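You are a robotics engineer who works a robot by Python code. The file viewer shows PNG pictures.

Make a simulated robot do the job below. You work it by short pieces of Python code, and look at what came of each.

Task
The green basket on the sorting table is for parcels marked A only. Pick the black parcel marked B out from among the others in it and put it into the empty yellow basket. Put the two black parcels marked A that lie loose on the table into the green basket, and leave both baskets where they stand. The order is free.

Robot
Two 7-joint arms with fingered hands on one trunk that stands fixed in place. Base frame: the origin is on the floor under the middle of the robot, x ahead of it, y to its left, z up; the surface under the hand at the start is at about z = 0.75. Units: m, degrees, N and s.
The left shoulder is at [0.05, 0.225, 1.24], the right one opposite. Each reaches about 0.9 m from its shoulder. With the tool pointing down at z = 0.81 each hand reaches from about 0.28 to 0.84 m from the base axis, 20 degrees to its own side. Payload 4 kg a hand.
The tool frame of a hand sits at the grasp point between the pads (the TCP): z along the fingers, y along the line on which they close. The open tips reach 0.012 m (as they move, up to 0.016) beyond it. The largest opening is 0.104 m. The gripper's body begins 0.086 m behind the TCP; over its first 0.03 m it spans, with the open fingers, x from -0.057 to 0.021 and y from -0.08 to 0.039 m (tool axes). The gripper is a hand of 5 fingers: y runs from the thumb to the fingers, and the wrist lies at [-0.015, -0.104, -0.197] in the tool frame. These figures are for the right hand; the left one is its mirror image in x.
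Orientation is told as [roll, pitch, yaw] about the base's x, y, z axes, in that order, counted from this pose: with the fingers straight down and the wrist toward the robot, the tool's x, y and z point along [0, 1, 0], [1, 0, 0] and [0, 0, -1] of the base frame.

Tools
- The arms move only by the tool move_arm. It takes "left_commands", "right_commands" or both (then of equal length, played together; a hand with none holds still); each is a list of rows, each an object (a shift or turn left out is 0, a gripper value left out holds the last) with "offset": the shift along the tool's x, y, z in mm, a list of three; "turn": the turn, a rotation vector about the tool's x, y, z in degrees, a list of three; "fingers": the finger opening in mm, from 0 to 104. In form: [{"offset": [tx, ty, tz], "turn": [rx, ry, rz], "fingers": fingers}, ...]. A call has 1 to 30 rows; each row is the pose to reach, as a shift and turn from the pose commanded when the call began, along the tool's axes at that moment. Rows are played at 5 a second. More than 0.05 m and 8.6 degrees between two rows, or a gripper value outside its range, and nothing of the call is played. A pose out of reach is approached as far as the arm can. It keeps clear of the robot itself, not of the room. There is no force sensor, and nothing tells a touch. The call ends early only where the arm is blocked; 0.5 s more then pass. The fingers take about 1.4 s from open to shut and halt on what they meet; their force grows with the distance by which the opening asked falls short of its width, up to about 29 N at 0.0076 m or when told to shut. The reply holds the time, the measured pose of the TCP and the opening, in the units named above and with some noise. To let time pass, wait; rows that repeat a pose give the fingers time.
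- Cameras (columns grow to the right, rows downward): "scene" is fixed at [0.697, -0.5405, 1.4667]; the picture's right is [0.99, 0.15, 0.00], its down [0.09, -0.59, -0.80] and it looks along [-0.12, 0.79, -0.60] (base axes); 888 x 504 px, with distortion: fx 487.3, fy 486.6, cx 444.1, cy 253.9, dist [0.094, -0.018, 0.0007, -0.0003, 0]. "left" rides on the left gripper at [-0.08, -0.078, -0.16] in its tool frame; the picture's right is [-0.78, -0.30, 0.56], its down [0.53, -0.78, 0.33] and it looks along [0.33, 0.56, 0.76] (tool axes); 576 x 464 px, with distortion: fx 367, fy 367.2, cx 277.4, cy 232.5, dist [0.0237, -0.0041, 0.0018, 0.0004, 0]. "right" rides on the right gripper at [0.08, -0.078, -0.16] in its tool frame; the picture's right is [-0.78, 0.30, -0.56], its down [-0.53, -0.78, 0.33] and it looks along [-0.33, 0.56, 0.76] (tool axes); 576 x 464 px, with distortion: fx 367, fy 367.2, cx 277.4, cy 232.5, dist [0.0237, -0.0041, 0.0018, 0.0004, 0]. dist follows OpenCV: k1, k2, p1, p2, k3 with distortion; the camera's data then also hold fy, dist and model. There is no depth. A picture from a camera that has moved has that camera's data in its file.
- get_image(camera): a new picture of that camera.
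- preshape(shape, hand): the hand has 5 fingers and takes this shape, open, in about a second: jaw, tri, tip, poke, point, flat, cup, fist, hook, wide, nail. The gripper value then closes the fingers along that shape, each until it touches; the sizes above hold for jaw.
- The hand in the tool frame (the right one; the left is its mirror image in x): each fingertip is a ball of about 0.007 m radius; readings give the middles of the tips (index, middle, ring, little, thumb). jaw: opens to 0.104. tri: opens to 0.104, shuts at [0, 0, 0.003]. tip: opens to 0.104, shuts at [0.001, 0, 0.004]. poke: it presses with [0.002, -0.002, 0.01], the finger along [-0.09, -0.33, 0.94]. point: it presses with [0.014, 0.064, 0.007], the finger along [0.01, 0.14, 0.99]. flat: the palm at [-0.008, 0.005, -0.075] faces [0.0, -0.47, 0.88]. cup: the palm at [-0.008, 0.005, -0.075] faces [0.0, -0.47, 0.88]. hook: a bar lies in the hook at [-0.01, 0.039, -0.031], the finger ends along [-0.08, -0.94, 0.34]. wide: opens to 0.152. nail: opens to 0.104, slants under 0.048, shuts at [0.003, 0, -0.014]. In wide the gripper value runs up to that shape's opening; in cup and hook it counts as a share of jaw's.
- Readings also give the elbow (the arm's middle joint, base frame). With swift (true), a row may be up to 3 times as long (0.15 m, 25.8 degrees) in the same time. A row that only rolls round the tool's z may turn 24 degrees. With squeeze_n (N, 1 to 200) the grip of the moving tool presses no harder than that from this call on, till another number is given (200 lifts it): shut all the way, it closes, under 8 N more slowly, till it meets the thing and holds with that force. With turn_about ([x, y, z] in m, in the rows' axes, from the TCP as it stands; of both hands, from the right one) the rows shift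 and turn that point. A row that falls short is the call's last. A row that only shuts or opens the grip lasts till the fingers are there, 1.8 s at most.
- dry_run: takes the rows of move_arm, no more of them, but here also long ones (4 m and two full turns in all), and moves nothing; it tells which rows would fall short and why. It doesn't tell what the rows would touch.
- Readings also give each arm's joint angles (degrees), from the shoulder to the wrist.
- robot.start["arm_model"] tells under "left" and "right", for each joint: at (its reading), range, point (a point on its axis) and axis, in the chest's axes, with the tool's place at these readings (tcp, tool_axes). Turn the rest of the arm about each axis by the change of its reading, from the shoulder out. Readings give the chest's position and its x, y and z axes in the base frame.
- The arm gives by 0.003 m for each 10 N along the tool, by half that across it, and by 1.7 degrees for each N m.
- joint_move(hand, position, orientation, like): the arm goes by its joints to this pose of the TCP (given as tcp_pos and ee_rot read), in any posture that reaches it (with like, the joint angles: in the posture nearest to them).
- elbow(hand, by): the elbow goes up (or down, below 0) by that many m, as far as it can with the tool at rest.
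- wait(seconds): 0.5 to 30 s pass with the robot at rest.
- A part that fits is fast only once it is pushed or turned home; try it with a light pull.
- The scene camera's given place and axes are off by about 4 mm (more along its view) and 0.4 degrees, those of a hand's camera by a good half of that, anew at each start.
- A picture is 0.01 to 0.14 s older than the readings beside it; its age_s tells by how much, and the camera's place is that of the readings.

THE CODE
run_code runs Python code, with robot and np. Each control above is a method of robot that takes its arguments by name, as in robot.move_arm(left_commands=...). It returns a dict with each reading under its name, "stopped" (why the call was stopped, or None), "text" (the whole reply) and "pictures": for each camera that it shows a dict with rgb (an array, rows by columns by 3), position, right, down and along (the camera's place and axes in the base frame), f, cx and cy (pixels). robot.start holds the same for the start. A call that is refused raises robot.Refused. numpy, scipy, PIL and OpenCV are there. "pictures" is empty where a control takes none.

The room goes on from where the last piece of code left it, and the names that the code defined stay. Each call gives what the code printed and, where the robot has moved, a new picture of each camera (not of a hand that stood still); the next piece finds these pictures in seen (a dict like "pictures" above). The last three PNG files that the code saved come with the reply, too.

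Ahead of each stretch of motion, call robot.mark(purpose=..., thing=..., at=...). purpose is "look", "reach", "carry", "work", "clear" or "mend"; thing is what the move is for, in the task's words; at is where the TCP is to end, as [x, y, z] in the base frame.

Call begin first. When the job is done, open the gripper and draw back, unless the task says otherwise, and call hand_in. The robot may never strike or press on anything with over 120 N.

Request:
begin()

```text
The code runs in /workdir/runs/start0.
time_s: 0.0
left_tcp_pos: [0.4692, 0.4331, 1.11]
left_ee_rot: [0.0, 0.0, 22.4]
left_gripper_width: 0.1036
left_shape: jaw
left_fingertips: [[-0.0055, 0.0586, 0.0026], [0.0112, 0.0585, 0.0039], [0.0281, 0.0597, -0.0002], [0.0429, 0.0569, -0.0193], [-0.0003, -0.0597, 0.0024]]
left_joint angles: [27.3, 73.0, -5.3, 120.5, 57.4, -94.4, 48.7]
left_elbow: [0.1134, 0.5609, 1.1583]
right_tcp_pos: [0.5577, 0.0002, 1.111]
right_ee_rot: [0.1, 0.0, 22.5]
right_gripper_width: 0.1035
right_shape: jaw
right_fingertips: [[0.0062, 0.0575, 0.0028], [-0.0113, 0.0593, 0.0039], [-0.0285, 0.0589, 0.0], [-0.0427, 0.0569, -0.02], [-0.0004, -0.0594, 0.0017]]
right_joint angles: [74.0, 20.7, -58.5, 102.6, 50.9, -92.8, 44.8]
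right_elbow: [0.3745, -0.3324, 1.1558]
chest position: [0.0002, -0.0002, 1.24]
chest axes: [[1.0, 0.0, 0.0], [0.0, 1.0, 0.0], [0.0, 0.0, 1.0]]
at 0 s; pictures: scene, right, left
```

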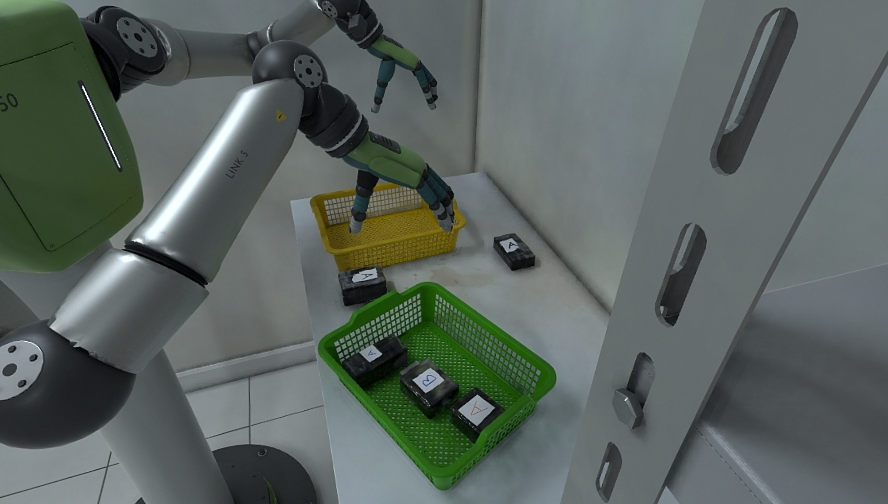

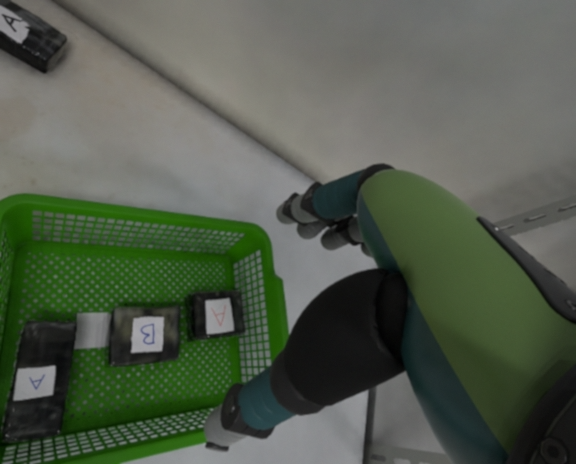

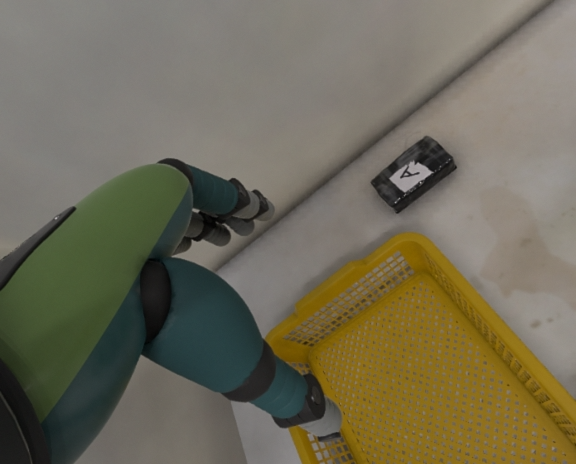

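```python
import numpy as np, cv2
from PIL import Image
S=robot.start
print(S.keys())
for k,v in S['pictures'].items():
    print(k,{a:(b if a!='rgb' else b.shape) for a,b in v.items()})
print(S['arm_model'])
def crop(p,box,s,name):
    im=Image.fromarray(p['rgb']).crop(box)
    im=im.resize((im.width*s,im.height*s),Image.BICUBIC)
    im.save(name)
P0=S['pictures']
crop(P0['scene'],(300,250,570,500),5,'s_green.png')
crop(P0['scene'],(290,160,560,320),5,'s_back.png')
crop(P0['right'],(0,180,310,464),4,'r_green.png')
```

```text
dict_keys(['stopped', 'text', 'time_s', 'left_tcp_pos', 'left_ee_rot', 'left_gripper_width', 'left_shape', 'left_fingertips', 'left_joint angles', 'left_elbow', 'right_tcp_pos', 'right_ee_rot', 'right_gripper_width', 'right_shape', 'right_fingertips', 'right_joint angles', 'right_elbow', 'chest position', 'chest axes', 'pictures', 'arm_model'])
scene {'position': array([ 0.697 , -0.5405,  1.4667]), 'right': array([0.9887, 0.1499, 0.    ]), 'down': array([ 0.0895, -0.5907, -0.8019]), 'along': array([-0.1202,  0.7929, -0.5974]), 'f': 487.3, 'cx': 444.1, 'cy': 253.9, 'fy': 486.6, 'dist': array([ 0.094 , -0.018 ,  0.0007, -0.0003,  0.    ]), 'model': 'radial', 'age_s': 0.067, 'rgb': (504, 888, 3)}
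right {'position': array([0.4562, 0.0439, 1.2711]), 'right': array([ 0.5704, -0.6037,  0.557 ]), 'down': array([-0.5125, -0.7915, -0.333 ]), 'along': array([ 0.6418, -0.0955, -0.7609]), 'f': 367.0, 'cx': 277.4, 'cy': 232.5, 'fy': 367.2, 'dist': array([ 0.0237, -0.0041,  0.0018,  0.0004,  0.    ]), 'model': 'radial', 'age_s': 0.068, 'rgb': (464, 576, 3)}
left {'position': array([0.429 , 0.3302, 1.2693]), 'right': array([ 0.0227, -0.8312, -0.5556]), 'down': array([-0.9223,  0.1971, -0.3325]), 'along': array([ 0.3858,  0.5199, -0.7621]), 'f': 367.0, 'cx': 277.4, 'cy': 232.5, 'fy': 367.2, 'dist': array([ 0.0237, -0.0041,  0.0018,  0.0004,  0.    ]), 'model': 'radial', 'age_s': 0.087, 'rgb': (464, 576, 3)}
{'left': {'at': [27.28, 72.99, -5.3, 120.53, 57.37, -94.43, 48.71], 'range': [[-66.0, 170.0], [-23.0, 147.0], [-147.0, 147.0], [2.0, 144.0], [-164.0, 164.0], [-115.0, 115.0], [-172.0, 172.0]], 'point': [[0.05, 0.155, 0.0], [0.05, 0.225, 0.0], [0.0641, 0.3254, -0.0273], [0.1155, 0.5591, -0.0835], [0.2042, 0.5216, -0.0358], [0.3678, 0.4074, 0.0669], [0.3983, 0.42, 0.023]], 'axis': [[0.0, -1.0, 0.0], [0.8887, 0.0, 0.4584], [-0.1341, -0.9562, 0.2601], [0.3544, -0.2914, -0.8886], [-0.729, 0.509, -0.4576], [-0.3021, -0.8392, -0.4521], [-0.556, -0.2301, 0.7987]], 'slides': [False, False, False, False, False, False, False], 'tcp': [0.47, 0.4334, -0.1303], 'tool_axes': [[-0.3825, 0.924, -0.0001], [0.924, 0.3825, -0.0001], [0.0, -0.0001, -1.0]]}, 'right': {'at': [73.95, 20.68, -58.46, 102.65, 50.92, -92.82, 44.78], 'range': [[-66.0, 170.0], [-23.0, 147.0], [-147.0, 147.0], [2.0, 144.0], [-164.0, 164.0], [-115.0, 115.0], [-172.0, 172.0]], 'point': [[0.05, -0.155, 0.0], [0.05, -0.225, 0.0], [0.1444, -0.2621, -0.0272], [0.3734, -0.3327, -0.0821], [0.4167, -0.2458, -0.0361], [0.4676, -0.0538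, 0.0684], [0.4982, -0.0412, 0.0245]], 'axis': [[0.0, -1.0, 0.0], [-0.2765, 0.0, -0.961], [0.8991, -0.3532, -0.2587], [0.058, -0.4894, 0.8701], [0.2266, 0.8553, 0.466], [0.7914, -0.4406, 0.4239], [0.556, 0.2304, -0.7986]], 'slides': [False, False, False, False, False, False, False], 'tcp': [0.5583, 0.0, -0.1288], 'tool_axes': [[-0.3827, 0.9239, 0.0], [0.9239, 0.3827, 0.0], [0.0, 0.0001, -1.0]]}}
at 0 s; pictures: s_green.png, s_back.png, r_green.png
```

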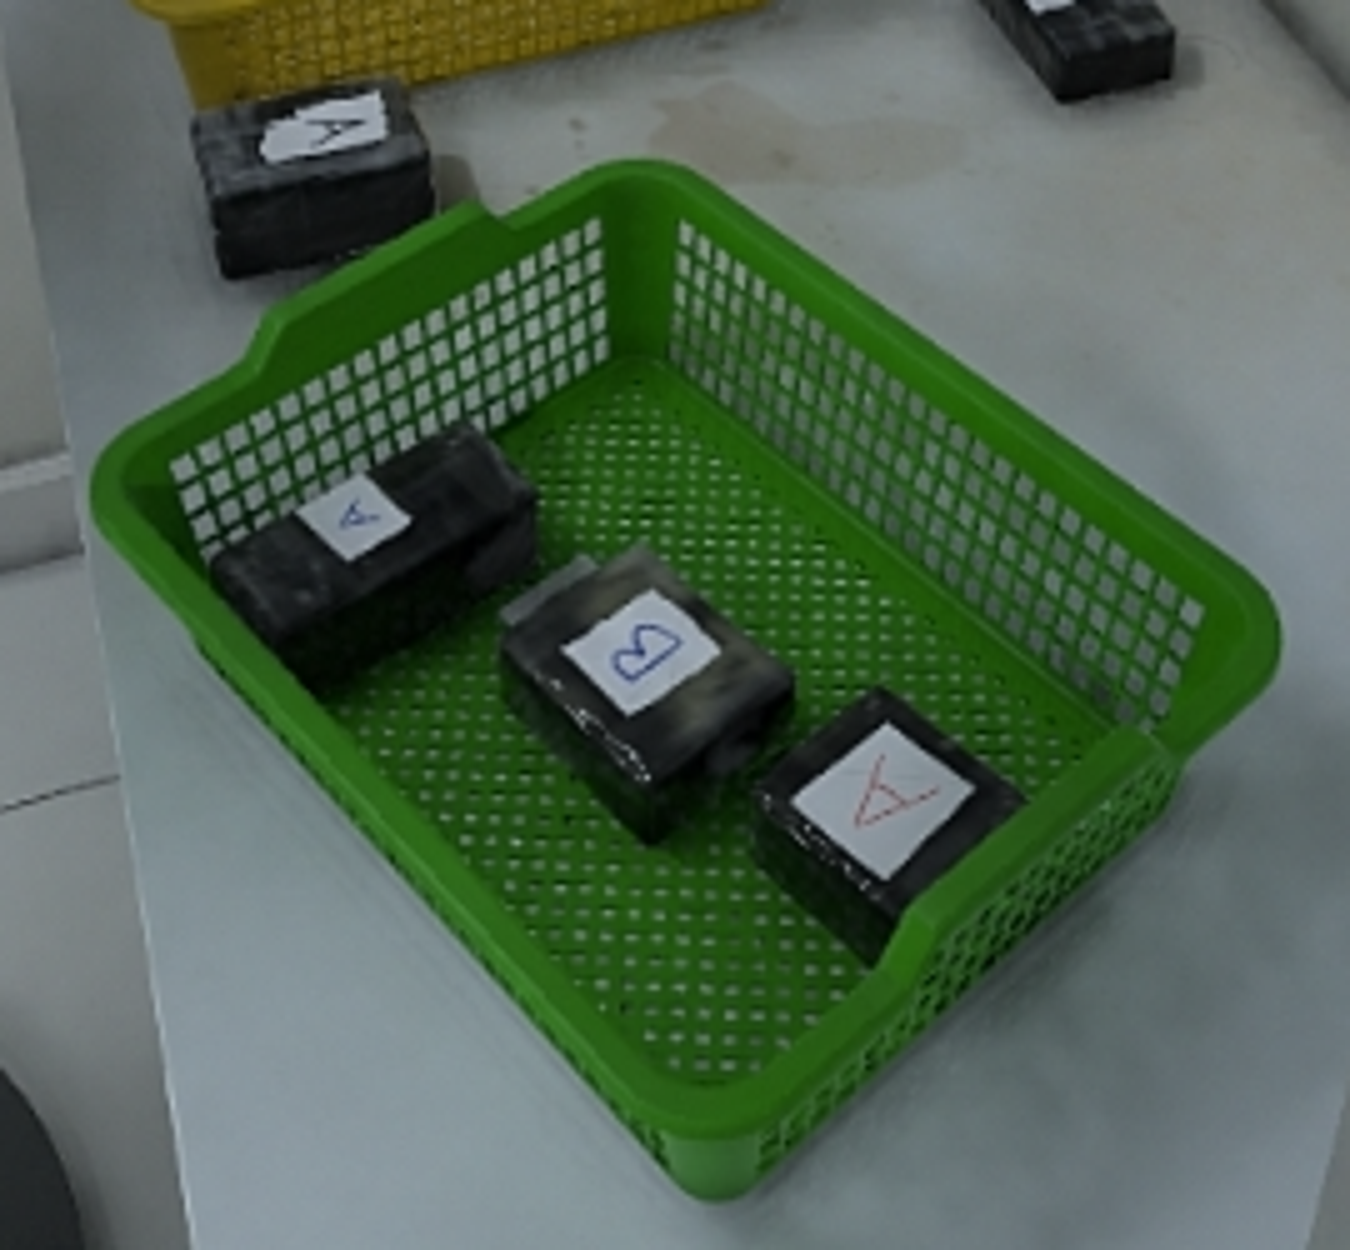

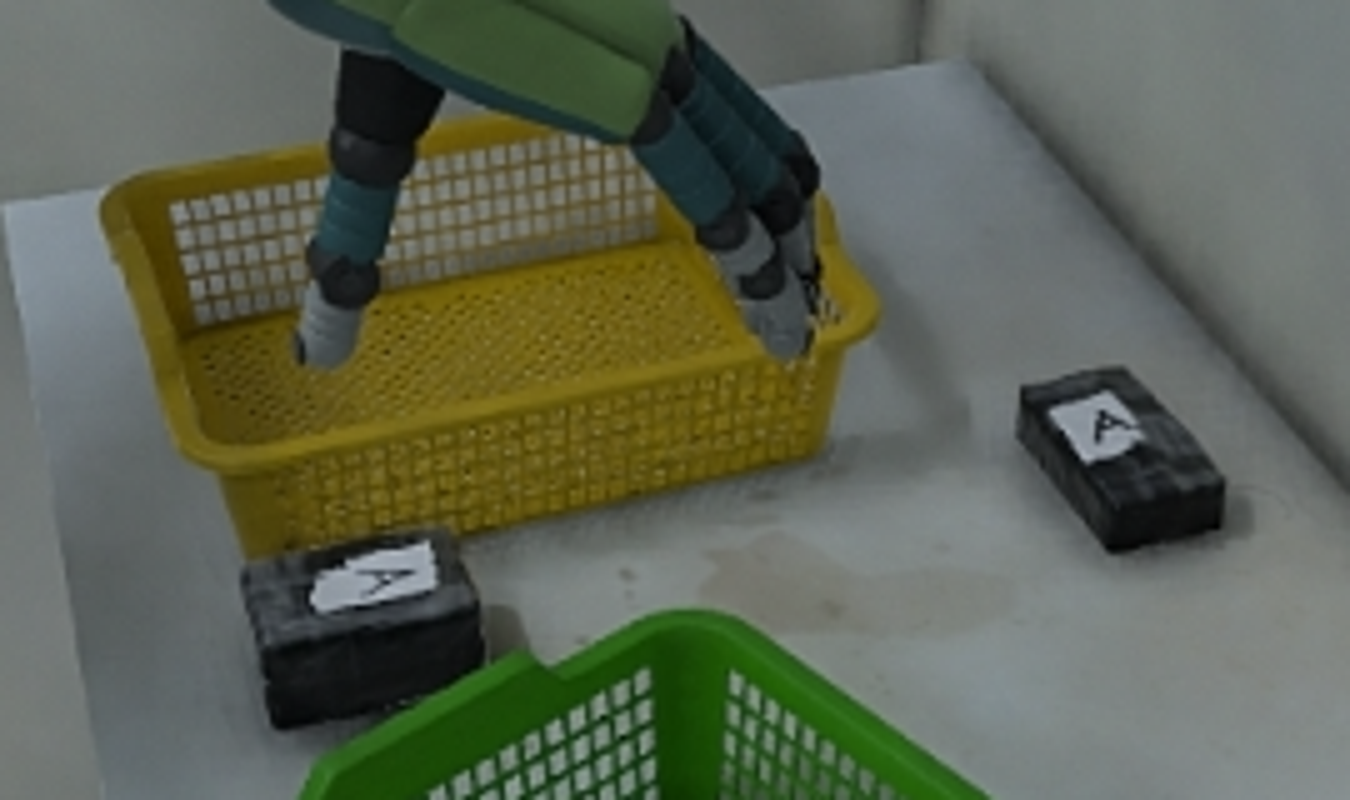

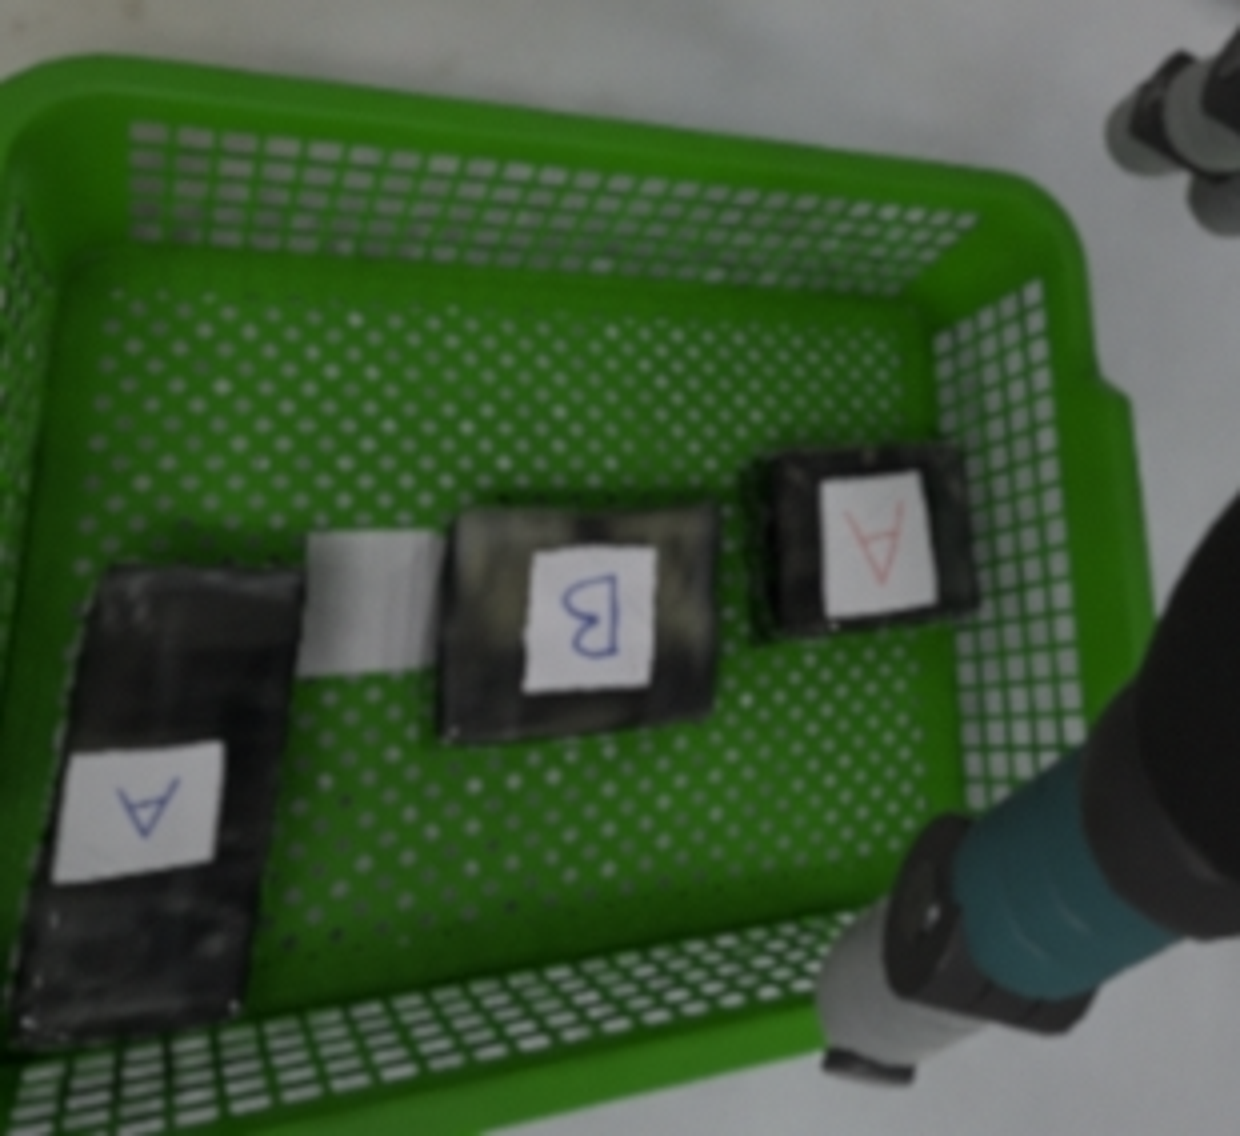

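```python
def ray(p,u,v):
    K=np.array([[p['f'],0,p['cx']],[0,p.get('fy',p['f']),p['cy']],[0,0,1.]])
    n=cv2.undistortPoints(np.array([[[u,v]]],float),K,np.array(p['dist'],float))[0,0]
    d=n[0]*np.array(p['right'])+n[1]*np.array(p['down'])+np.array(p['along'])
    return np.array(p['position']),d/np.linalg.norm(d)
def onz(p,u,v,z):
    o,d=ray(p,u,v); return o+d*(z-o[2])/d[2]
def proj(p,X):
    X=np.atleast_2d(np.array(X,float))
    R=np.array([p['right'],p['down'],p['along']])
    Xc=(X-p['position'])@R.T
    K=np.array([[p['f'],0,p['cx']],[0,p.get('fy',p['f']),p['cy']],[0,0,1.]])
    uv,_=cv2.projectPoints(Xc,np.zeros(3),np.zeros(3),K,np.array(p['dist'],float))
    return uv[:,0]
def tri(*obs):
    A=np.zeros((3,3));b=np.zeros(3);rs=[]
    for p,u,v in obs:
        o,d=ray(p,u,v);M=np.eye(3)-np.outer(d,d);A+=M;b+=M@o;rs.append((o,M))
    X=np.linalg.solve(A,b)
    return X.round(4),[round(float(np.linalg.norm(M@(X-o))),4) for o,M in rs]
np.set_printoptions(precision=4,suppress=True)
sc,rc,lc=P0['scene'],P0['right'],P0['left']
sg=lambda x,y:(sc,300+x/5-0.5,250+y/5-0.5)
sb=lambda x,y:(sc,290+x/5-0.5,160+y/5-0.5)
rg=lambda x,y:(rc,x/4-0.5,180+y/4-0.5)
print('B label')
for a,b in [((652,588),(534,549)),((721,651),(657,546)),((629,716),(650,686)),((562,649),(523,693))]:
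    print(tri(sg(*a),rg(*b)))
print('B top')
for a,b in [((643,545),(457,508)),((795,680),(720,503)),((650,783),(714,712)),((499,625),(443,742))]:
    print(tri(sg(*a),rg(*b)))
print('A red label')
for a,b in [((888,722),(820,480)),((976,787),(921,471)),((887,880),(937,603)),((792,800),(826,617))]:
    print(tri(sg(*a),rg(*b)))
print('A blue label')
for a,b in [((362,473),(70,753)),((412,520),(223,741)),((349,562),(214,859)),((297,512),(53,883))]:
    print(tri(sg(*a),rg(*b)))
print('grey', tri(sg(583,556),rg(308,533)), tri(sg(500,610),rg(297,677)))
print('basket holes', tri(sg(683,222),rg(132,124)),tri(sg(1203,603),rg(978,215)), tri(sg(672,358),rg(133,238)))
crop(lc,(350,120,480,230),8,'l_A.png')
crop(rc,(0,0,100,90),8,'r_A.png')
crop(sc,(480,220,550,280),14,'s_A.png')
```

```text
B label
(array([0.5897, 0.0242, 0.7915]), [0.0039, 0.0039])
(array([0.6183, 0.0002, 0.7927]), [0.0042, 0.0042])
(array([ 0.5909, -0.0311,  0.7918]), [0.003, 0.003])
(array([ 0.5628, -0.0066,  0.7906]), [0.0028, 0.0028])
B top
(array([0.5821, 0.0484, 0.7852]), [0.0039, 0.0039])
(array([ 0.6447, -0.0033,  0.7874]), [0.0047, 0.0047])
(array([ 0.6019, -0.0522,  0.7871]), [0.0033, 0.0033])
(array([ 0.5391, -0.0017,  0.7925]), [0.0023, 0.0023])
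A red label
(array([ 0.6769, -0.0193,  0.7914]), [0.0036, 0.0036])
(array([ 0.7077, -0.0415,  0.794 ]), [0.0041, 0.0041])
(array([ 0.6819, -0.0795,  0.7929]), [0.0033, 0.0033])
(array([ 0.6485, -0.0549,  0.7916]), [0.0028, 0.0028])
A blue label
(array([0.4748, 0.0578, 0.7946]), [0.003, 0.003])
(array([0.4995, 0.0366, 0.797 ]), [0.0032, 0.0032])
(array([0.4822, 0.0144, 0.7969]), [0.0028, 0.0028])
(array([0.4565, 0.0351, 0.7955]), [0.0024, 0.0024])
grey (array([0.5543, 0.0703, 0.7494]), [0.0038, 0.0038]) (array([0.5284, 0.0379, 0.7516]), [0.0025, 0.0025])
basket holes (array([0.5734, 0.185 , 0.8205]), [0.003, 0.003]) (array([0.7763, 0.0192, 0.8245]), [0.0033, 0.0033]) (array([0.5701, 0.1743, 0.7546]), [0.0031, 0.0031])
at 0 s; pictures: l_A.png, r_A.png, s_A.png
```

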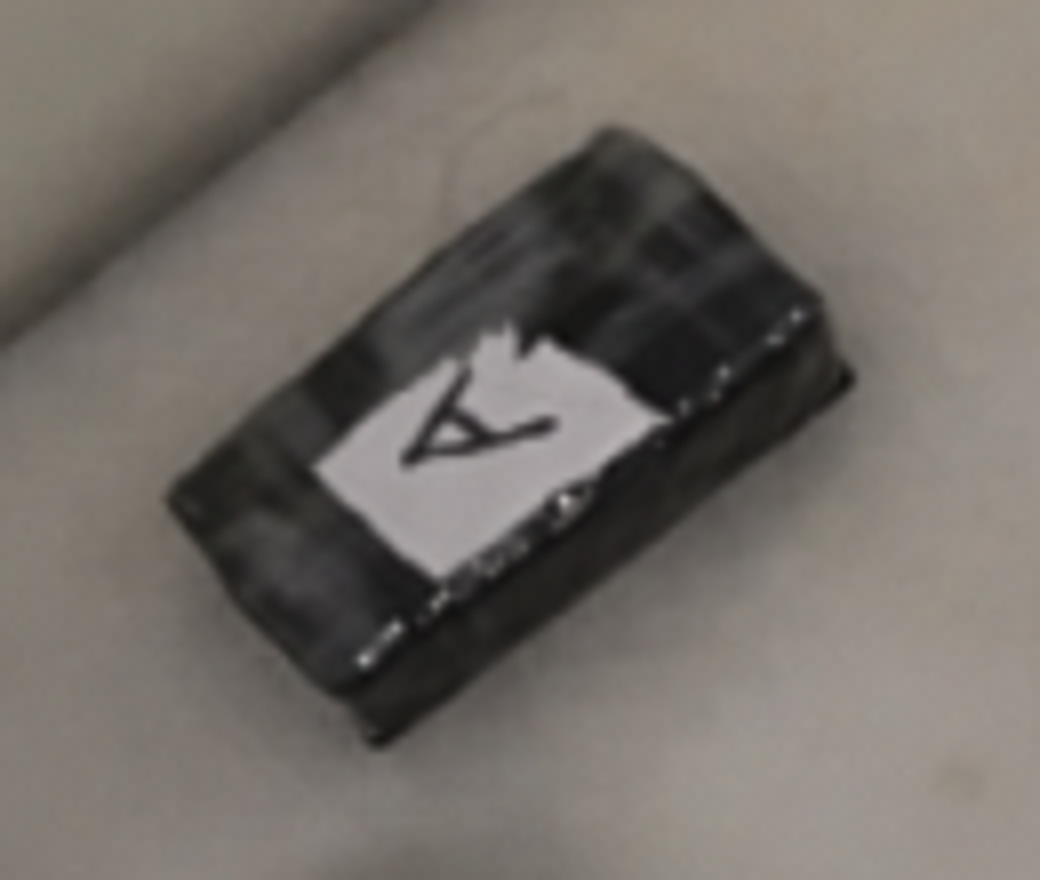

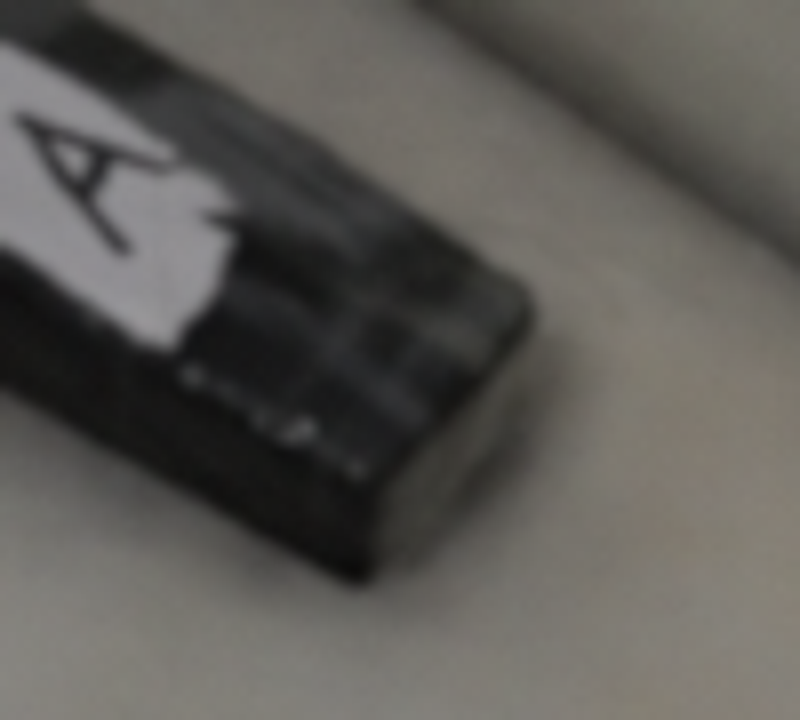

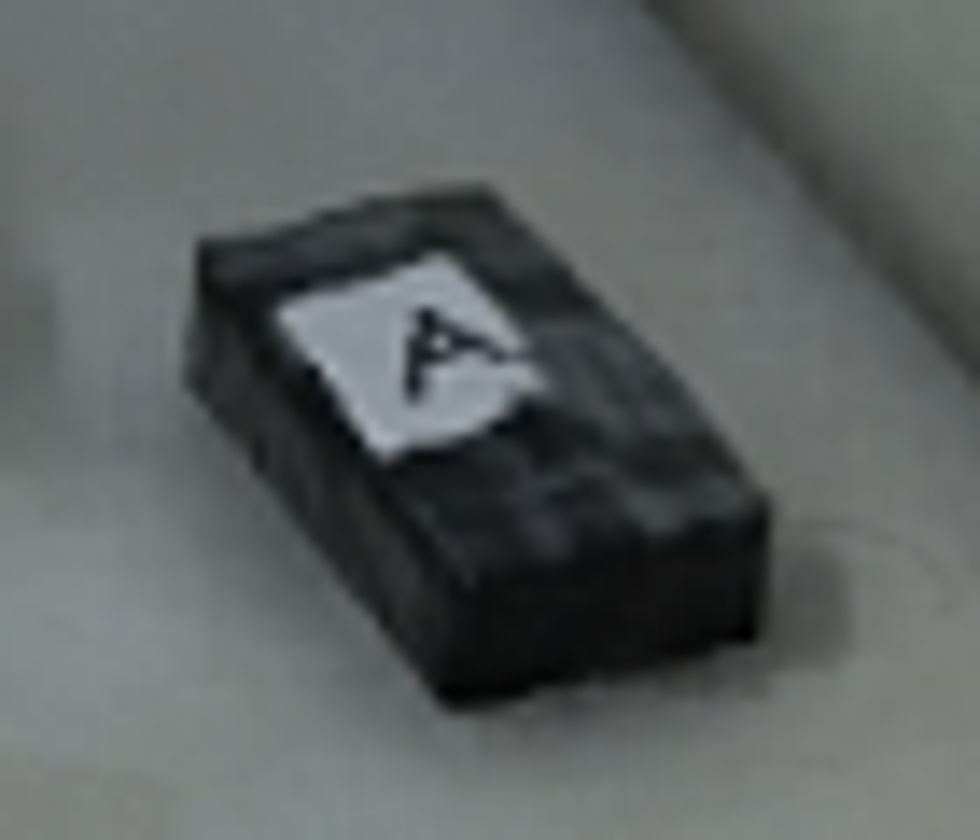

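```python
sA=lambda x,y:(sc,480+x/14-0.5,220+y/14-0.5)
lA=lambda x,y:(lc,350+x/8-0.5,120+y/8-0.5)
rA=lambda x,y:(rc,x/8-0.5,y/8-0.5)
print('far A top')
print(tri(sA(200,240),lA(345,690)))
print(tri(sA(488,183),lA(165,497)))
print(tri(sA(770,498),lA(612,123),rA(535,292)))
print(tri(sA(465,585),lA(823,298),rA(378,485)))
print('bottom',tri(sA(448,712),lA(857,378),rA(362,588)), tri(sA(185,380),lA(377,750)))
print('label',tri(sA(275,308),lA(437,580)),tri(sA(443,253),lA(313,467)),tri(sA(383,462),lA(668,420),rA(165,348)))
print('A apex',tri(sA(425,312),lA(405,462),rA(18,118)))
print('near A: bottom corners', onz(*sb(275,730),0.745), onz(*sb(487,668),0.745))
for z in (0.785,0.79,0.795,0.80):
    print(z,[onz(*sb(*q),z) for q in [(241,567),(446,526),(482,603),(263,652)]])
print('wall line',[onz(sc,u,v,0.745) for u,v in [(484,173),(545,245),(608,315)]],[onz(lc,u,v,0.745) for u,v in [(218,270),(400,125),(550,5)]],[onz(rc,u,v,0.745) for u,v in [(70,10),(200,105),(318,180)]])
print('table edge',[onz(sc,u,v,0.745) for u,v in [(291,201),(313,340),(338,500)]])
print('green rim',[onz(*sg(*q),0.84) for q in [(92,490),(650,158),(1282,630),(715,1135),(275,310),(475,200),(915,915),(1150,730)]])
print('yellow rim',[onz(*sb(*q),0.84) for q in [(105,190),(200,465),(878,310),(500,115)]])
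print('yellow bottom',[onz(*sb(*q),0.745) for q in [(250,565),(822,455),(185,340),(680,240)]])
print('yellow rim l',[onz(lc,*q,0.84) for q in [(420,236),(268,335),(575,395),(305,463)]])
print('yellow floor l',[onz(lc,*q,0.748) for q in [(422,272),(308,347),(575,440)]])
crop(sc,(325,250,405,320),14,'s_A2.png')
crop(lc,(240,210,576,464),4,'l_y.png')
```

```text
far A top
(array([0.6719, 0.4598, 0.7823]), [0.0028, 0.0028])
(array([0.7219, 0.4899, 0.7801]), [0.0036, 0.0036])
(array([0.7722, 0.4015, 0.7833]), [0.0056, 0.0024, 0.0035])
(array([0.7238, 0.3731, 0.7815]), [0.0066, 0.0034, 0.0037])
bottom (array([0.723 , 0.3729, 0.7545]), [0.0064, 0.0028, 0.0042]) (array([0.6723, 0.4629, 0.7506]), [0.0043, 0.0043])
label (array([0.6872, 0.4406, 0.7835]), [0.004, 0.004]) (array([0.7153, 0.4594, 0.7855]), [0.0043, 0.0043]) (array([0.7076, 0.4007, 0.7846]), [0.0057, 0.0026, 0.0043])
A apex (array([0.7128, 0.4447, 0.7852]), [0.0056, 0.0027, 0.0037])
near A: bottom corners [0.367  0.2004 0.745 ] [0.4475 0.2532 0.745 ]
0.785 [array([0.3374, 0.2593, 0.785 ]), array([0.4192, 0.3014, 0.785 ]), array([0.4487, 0.2506, 0.785 ]), array([0.3651, 0.2054, 0.785 ])]
0.79 [array([0.34  , 0.2534, 0.79  ]), array([0.4213, 0.2953, 0.79  ]), array([0.4505, 0.2448, 0.79  ]), array([0.3676, 0.1999, 0.79  ])]
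0.795 [array([0.3427, 0.2475, 0.795 ]), array([0.4233, 0.2891, 0.795 ]), array([0.4524, 0.239 , 0.795 ]), array([0.37  , 0.1944, 0.795 ])]
0.8 [array([0.3453, 0.2417, 0.8   ]), array([0.4253, 0.2829, 0.8   ]), array([0.4542, 0.2332, 0.8   ]), array([0.3724, 0.189 , 0.8   ])]
wall line [array([0.6126, 0.8628, 0.745 ]), array([0.7987, 0.4931, 0.745 ]), array([0.9245, 0.2564, 0.745 ])] [array([0.6429, 0.8309, 0.745 ]), array([0.8378, 0.4448, 0.745 ]), array([0.954 , 0.2174, 0.745 ])] [array([0.8365, 0.4763, 0.745 ]), array([0.9387, 0.255 , 0.745 ]), array([1.0844, 0.0043, 0.745 ])]
table edge [array([0.0793, 0.6033, 0.745 ]), array([0.3371, 0.0948, 0.745 ]), array([ 0.4892, -0.1986,  0.745 ])]
green rim [array([ 0.399 , -0.0041,  0.84  ]), array([0.5557, 0.1967, 0.84  ]), array([ 0.7966, -0.0042,  0.84  ]), array([ 0.6426, -0.1953,  0.84  ]), array([0.4338, 0.0899, 0.84  ]), array([0.4924, 0.1613, 0.84  ]), array([ 0.6894, -0.1236,  0.84  ]), array([ 0.7553, -0.0495,  0.84  ])]
yellow rim [array([0.2015, 0.4769, 0.84  ]), array([0.3266, 0.2594, 0.84  ]), array([0.6007, 0.4256, 0.84  ]), array([0.3788, 0.5855, 0.84  ])]
yellow bottom [array([0.3199, 0.3082, 0.745 ]), array([0.5739, 0.4352, 0.745 ]), array([0.2252, 0.4869, 0.745 ]), array([0.4665, 0.6279, 0.745 ])]
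yellow rim l [array([0.5981, 0.4178, 0.84  ]), array([0.4947, 0.6347, 0.84  ]), array([0.4305, 0.3124, 0.84  ]), array([0.3505, 0.577 , 0.84  ])]
yellow floor l [array([0.5811, 0.4406, 0.748 ]), array([0.4869, 0.6231, 0.748 ]), array([0.3895, 0.3185, 0.748 ])]
at 0 s; pictures: s_A2.png, l_y.png
```

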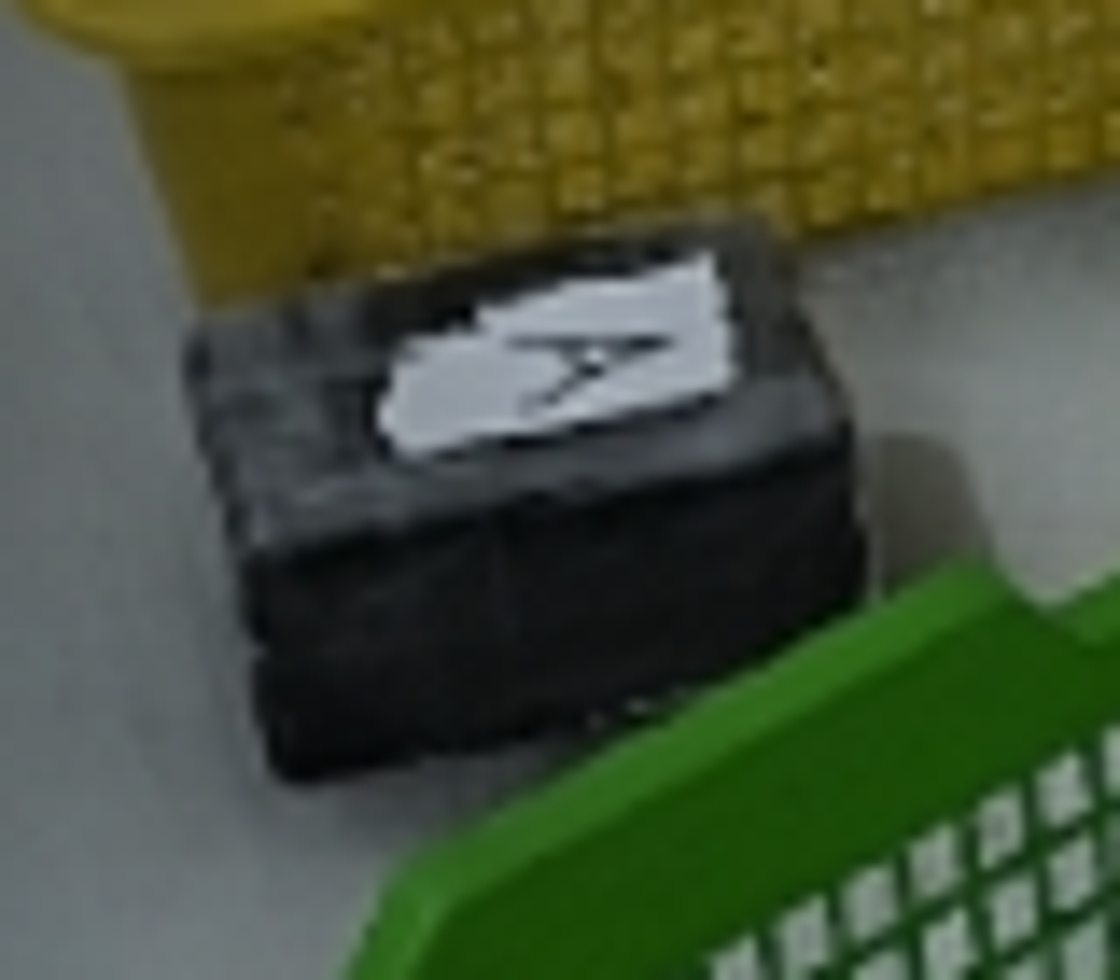

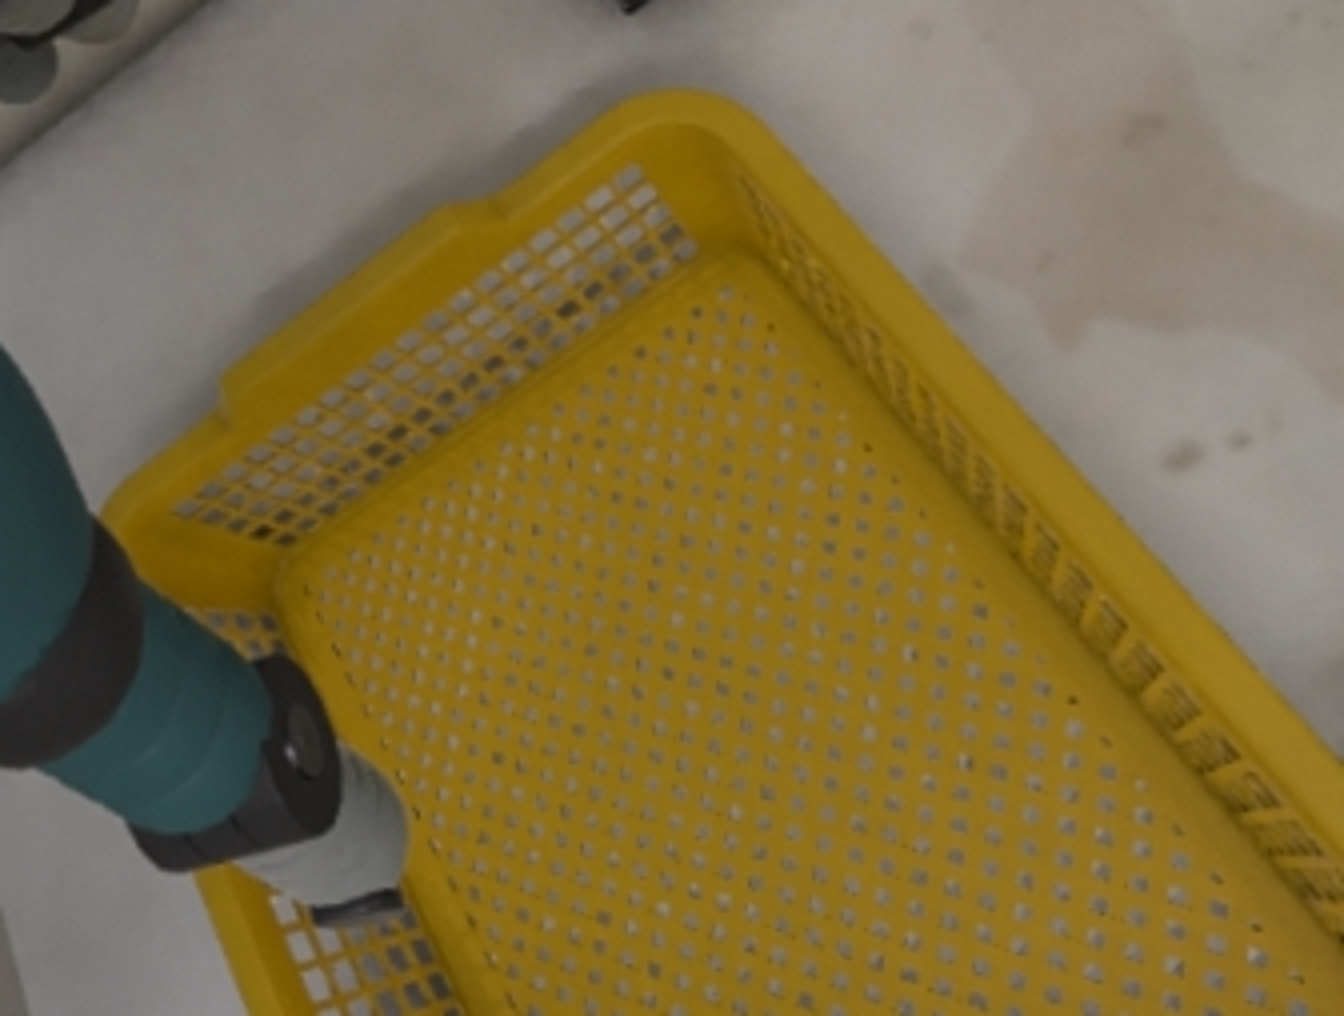

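```python
from scipy.spatial.transform import Rotation as Rot, Slerp
R0=np.array([[0,1,0],[1,0,0],[0,0,-1.]]).T
def Rrpy(rpy): return Rot.from_euler('xyz',rpy,degrees=True).as_matrix()@R0
def Ryt(yaw,tilt=0,side=0):
    # tilt>0: fingers point outward (wrist lower, farther back)
    return Rot.from_euler('z',yaw,degrees=True).as_matrix()@Rot.from_euler('y',-tilt,degrees=True).as_matrix()@Rot.from_euler('x',side,degrees=True).as_matrix()@R0
cur={'left':(np.array([0.4695,0.4333,1.11]),Ryt(22.5)),'right':(np.array([0.558,0.0,1.111]),Ryt(22.5))}
def row(hand,p,R,f=None,base=None):
    p0,Rb=base or cur[hand]
    r={'offset':[float(x) for x in Rb.T@(np.array(p)-p0)*1000],'turn':[float(x) for x in Rot.from_matrix(Rb.T@R).as_rotvec(degrees=True)]}
    if f is not None: r['fingers']=float(f)
    return r
def dry(hand,wps):
    rows=[row(hand,p,R) for p,R in wps]
    try:
        r=robot.dry_run(**{hand+'_commands':rows}); return r['text']
    except robot.Refused as e: return 'REF '+str(e)
B=np.array([0.592,-0.002,0.772]);AF=np.array([0.7225,0.431,0.768]);AN=np.array([0.397,0.2425,0.775])
up=lambda p,z:np.array([p[0],p[1],z])
print('R: B',dry('right',[(up(B,0.9),Ryt(49)),(B,Ryt(49))]))
for Y,yaw in [((0.36,0.42),75),((0.40,0.42),75),((0.36,0.41),100),((0.40,0.43),100)]:
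    print('R: B->Y',Y,yaw,dry('right',[(up(B,0.9),Ryt(49)),(B,Ryt(49)),(up(B,0.92),Ryt(49)),(up(Y,0.92),Ryt(yaw)),(up(Y,0.775),Ryt(yaw))]))
print('R: AN',dry('right',[(up(AN,0.92),Ryt(28)),(AN,Ryt(28))]))
print('L: AF',dry('left',[(up(AF,0.9),Ryt(30.6)),(AF,Ryt(30.6))]))
print('L: AN',dry('left',[(up(AN,0.92),Ryt(28)),(AN,Ryt(28))]))
```

```text
R: B every row is in reach
right fingertips at the last pose, as now bent (base frame): [[0.626, 0.046, 0.769], [0.639, 0.035, 0.768], [0.652, 0.024, 0.772], [0.662, 0.013, 0.791], [0.554, -0.047, 0.77]]
R: B->Y (0.36, 0.42) 75 right hand would fall short: row 4, 5 (row 4: the arm would meet the robot's body; short by 0.079 m and 5.0 degrees; no clear posture reaches the last pose from here)
right fingertips at the last pose, as now bent (base frame): [[0.37, 0.478, 0.772], [0.386, 0.474, 0.771], [0.403, 0.47, 0.775], [0.417, 0.464, 0.794], [0.345, 0.363, 0.773]]
R: B->Y (0.4, 0.42) 75 right hand would fall short: row 4, 5 (row 4: the arm would meet the robot's body; short by 0.078 m and 5.0 degrees; no clear posture reaches the last pose from here)
right fingertips at the last pose, as now bent (base frame): [[0.41, 0.478, 0.772], [0.426, 0.474, 0.771], [0.443, 0.47, 0.775], [0.457, 0.464, 0.794], [0.385, 0.363, 0.773]]
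R: B->Y (0.36, 0.41) 100 right hand would fall short: row 4, 5 (row 4: the arm would meet the robot's body; short by 0.073 m and 8.0 degrees; no clear posture reaches the last pose from here)
right fingertips at the last pose, as now bent (base frame): [[0.344, 0.466, 0.772], [0.361, 0.47, 0.771], [0.378, 0.473, 0.775], [0.393, 0.474, 0.794], [0.371, 0.352, 0.773]]
R: B->Y (0.4, 0.43) 100 right hand would fall short: row 4, 5 (row 4: the arm would meet the robot's body; short by 0.101 m and 11.0 degrees; no clear posture reaches the last pose from here)
right fingertips at the last pose, as now bent (base frame): [[0.384, 0.486, 0.772], [0.401, 0.49, 0.771], [0.418, 0.493, 0.775], [0.433, 0.494, 0.794], [0.411, 0.372, 0.773]]
R: AN every row is in reach
right fingertips at the last pose, as now bent (base frame): [[0.446, 0.275, 0.772], [0.455, 0.261, 0.771], [0.463, 0.246, 0.775], [0.468, 0.231, 0.794], [0.345, 0.215, 0.773]]
L: AF every row is in reach
left fingertips at the last pose, as now bent (base frame): [[0.776, 0.455, 0.765], [0.768, 0.471, 0.764], [0.76, 0.486, 0.768], [0.75, 0.497, 0.787], [0.672, 0.401, 0.766]]
L: AN every row is in reach
left fingertips at the last pose, as now bent (base frame): [[0.451, 0.265, 0.772], [0.444, 0.28, 0.771], [0.437, 0.296, 0.775], [0.428, 0.307, 0.794], [0.345, 0.215, 0.773]]
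at 0 s; pictures: scene
```

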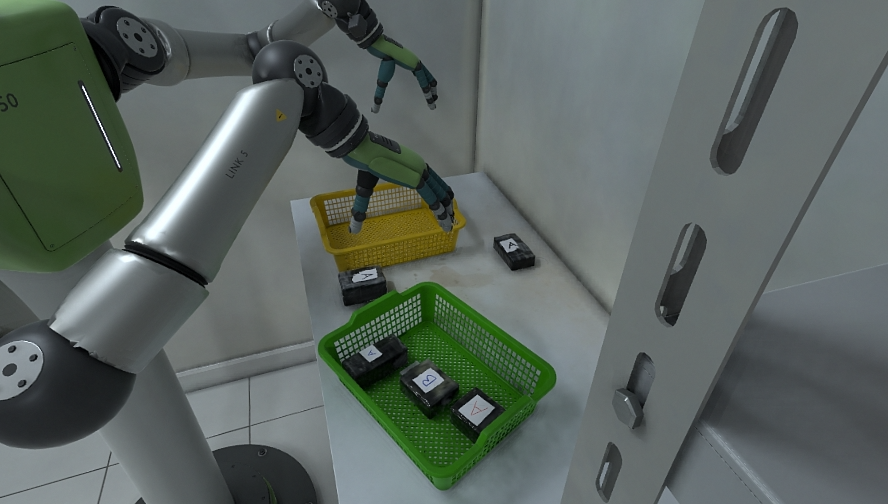

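```python
for nm,p,pts in [('sc left edge',sc,[(705,0),(612,310),(562,500)]),('sc right edge',sc,[(886,55),(760,295),(660,500)]),('r post1',rc,[(500,222),(570,203),(510,235),(575,218)]),('r post2',rc,[(375,450),(440,455),(375,462)])]:
    for q in pts:
        o,d=ray(p,*q); print(nm,q,'az',round(np.degrees(np.arctan2(d[1],d[0])),1),'on .75',onz(p,*q,0.75))
def dry2(wl,wr):
    try:
        r=robot.dry_run(left_commands=[row('left',*w) for w in wl],right_commands=[row('right',*w) for w in wr]); return r['text']
    except robot.Refused as e: return 'REF '+str(e)
RW=(np.array([0.42,-0.28,1.08]),Ryt(22.5))
Y=np.array([0.41,0.46,0.775])
wl=[(np.array([0.5,0.3,1.05]),Ryt(30)),(up(B,0.92),Ryt(49)),(B,Ryt(49)),(up(B,0.92),Ryt(49)),(up(Y,0.92),Ryt(30)),(Y,Ryt(30)),(up(Y,0.92),Ryt(30)),(up(AF,0.88),Ryt(30)),(AF,Ryt(30))]
print(dry2(wl,[RW]*len(wl)))
```

```text
sc left edge (705, 0) az 73.6 on .75 [1.9519 3.7265 0.75  ]
sc left edge (612, 310) az 73.7 on .75 [0.9329 0.2678 0.75  ]
sc left edge (562, 500) az 73.7 on .75 [ 0.8103 -0.1523  0.75  ]
sc right edge (886, 55) az 59.1 on .75 [2.3935 2.2962 0.75  ]
sc right edge (760, 295) az 58.9 on .75 [1.2451 0.3667 0.75  ]
sc right edge (660, 500) az 58.7 on .75 [ 0.9479 -0.1279  0.75  ]
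r post1 (500, 222) az -23.5 on .75 [ 1.7075 -0.5013  0.75  ]
r post1 (570, 203) az -24.1 on .75 [ 2.4474 -0.8476  0.75  ]
r post1 (510, 235) az -25.7 on .75 [ 1.7133 -0.5606  0.75  ]
r post1 (575, 218) az -26.0 on .75 [ 2.3843 -0.8981  0.75  ]
r post2 (375, 450) az -55.6 on .75 [ 0.7729 -0.4178  0.75  ]
r post2 (440, 455) az -54.9 on .75 [ 0.8819 -0.5608  0.75  ]
r post2 (375, 462) az -57.3 on .75 [ 0.7584 -0.4277  0.75  ]
every row is in reach
left fingertips at the last pose, as now bent (base frame): [[0.776, 0.455, 0.765], [0.769, 0.47, 0.764], [0.761, 0.485, 0.768], [0.751, 0.497, 0.787], [0.672, 0.402, 0.766]]
right fingertips at the last pose, as now bent (base frame): [[0.472, -0.252, 1.077], [0.479, -0.268, 1.076], [0.486, -0.283, 1.08], [0.489, -0.298, 1.099], [0.366, -0.303, 1.078]]
at 0 s; pictures: scene
```

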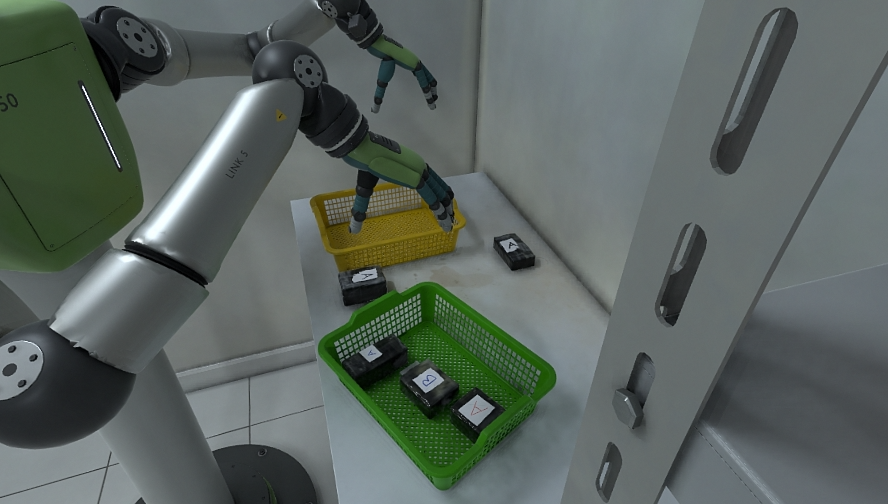

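```python
grip={'left':104.,'right':104.}
def path(hand,wps,f=None,step=0.04,astep=6.5,n=None,rad=0.05,fspan=(0,1),start=None):
    """smooth path through waypoints (corners rounded), eased at both ends; returns list of (p,R,f)"""
    p0,Rb=start or cur[hand]
    Ps=[np.array(p0,float)]+[np.array(w[0],float) for w in wps]
    Rs=[Rb]+[w[1] for w in wps]
    seg=[max(np.linalg.norm(Ps[i+1]-Ps[i]),np.degrees(Rot.from_matrix(Rs[i].T@Rs[i+1]).magnitude())/astep*step,1e-5) for i in range(len(wps))]
    s=np.r_[0,np.cumsum(seg)];L=s[-1]
    sl=Slerp(s,Rot.from_matrix(Rs))
    lin=lambda t:np.array([np.interp(t,s,[p[k] for p in Ps]) for k in range(3)])
    def pos(t):
        for i in range(1,len(Ps)-1):
            r=min(rad,seg[i-1]*0.5,seg[i]*0.5)
            if abs(t-s[i])<r:
                a=(t-s[i]+r)/(2*r)
                return (1-a)**2*lin(s[i]-r)+2*a*(1-a)*Ps[i]+a*a*lin(s[i]+r)
        return lin(t)
    N=n or max(3,int(np.ceil(L/step+2)))
    v=np.array([min(1,(i+0.7)/2.5,(N-i-0.4)/3.0) for i in range(N)])
    while n is None and L*v.max()/v.sum()>step*1.05:
        N+=1; v=np.array([min(1,(i+0.7)/2.5,(N-i-0.4)/3.0) for i in range(N)])
    ts=np.clip(np.cumsum(v)/v.sum()*L,0,L)
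    out=[]
    for t in ts:
        ff=None
        if f is not None:
            a=np.clip((t/L-fspan[0])/(fspan[1]-fspan[0]),0,1); ff=f if t/L>=fspan[0] else None
        out.append((pos(t),sl(t).as_matrix(),ff))
    return out
def play(left=None,right=None,dryrun=False,**kw):
    d={'left':left,'right':right}; N=max(len(v) for v in d.values() if v)
    args={}
    for h,v in d.items():
        if v:
            v=list(v)+[v[-1]]*(N-len(v)); d[h]=v
            args[h+'_commands']=[row(h,*w) for w in v]
    if dryrun: return robot.dry_run(**args)['text']
    r=robot.move_arm(**args,**kw)
    for h,v in d.items():
        if v:
            cur[h]=(np.array(v[-1][0]),v[-1][1])
            print(h,'cmd',cur[h][0],'meas',r[h+'_tcp_pos'],r[h+'_ee_rot'],'w',r[h+'_gripper_width'],'j',r[h+'_joint angles'],'elbow',r[h+'_elbow'])
    print('rows',N,'t',r['time_s'],'stopped',r['stopped'])
    if r['stopped'] or 'short' in r['text']: print(r['text'])
    return r
RW=(np.array([0.40,-0.28,1.08]),Ryt(28))
BH=up(B,0.875)
pl=path('left',[(up(B+[-0.02,0.04,0],0.95),Ryt(47)),(BH,Ryt(49))],f=92,fspan=(0.5,1))
pr=path('right',[RW])
print(len(pl),len(pr))
t=play(pl,pr,dryrun=True);print(t)
if t.startswith('every'):
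    robot.mark(purpose='reach',thing='black parcel marked B',at=[float(x) for x in BH])
    r=play(pl,pr)
```

```text
16 11
every row is in reach
left fingertips at the last pose, as now bent (base frame): [[0.635, 0.038, 0.872], [0.623, 0.05, 0.871], [0.611, 0.062, 0.875], [0.597, 0.069, 0.894], [0.554, -0.046, 0.873]]
right fingertips at the last pose, as now bent (base frame): [[0.449, -0.247, 1.077], [0.458, -0.262, 1.076], [0.466, -0.277, 1.08], [0.471, -0.291, 1.099], [0.348, -0.308, 1.078]]
left cmd [ 0.592 -0.002  0.875] meas [0.5907, -0.0018, 0.876] [0.0, 0.0, 49.0] w 0.0913 j [72.1, 3.8, -93.1, 72.4, 42.0, -99.3, 119.3] elbow [0.3852, 0.2262, 1.1313]
right cmd [ 0.4  -0.28  1.08] meas [0.4009, -0.28, 1.0772] [-0.2, -0.2, 28.1] w 0.1035 j [45.1, 86.8, -36.4, 136.3, 80.7, -63.1, 23.2] elbow [0.0837, -0.5746, 1.2328]
rows 16 t 3.6 stopped None
at 4 s; pictures: scene, right, left
```

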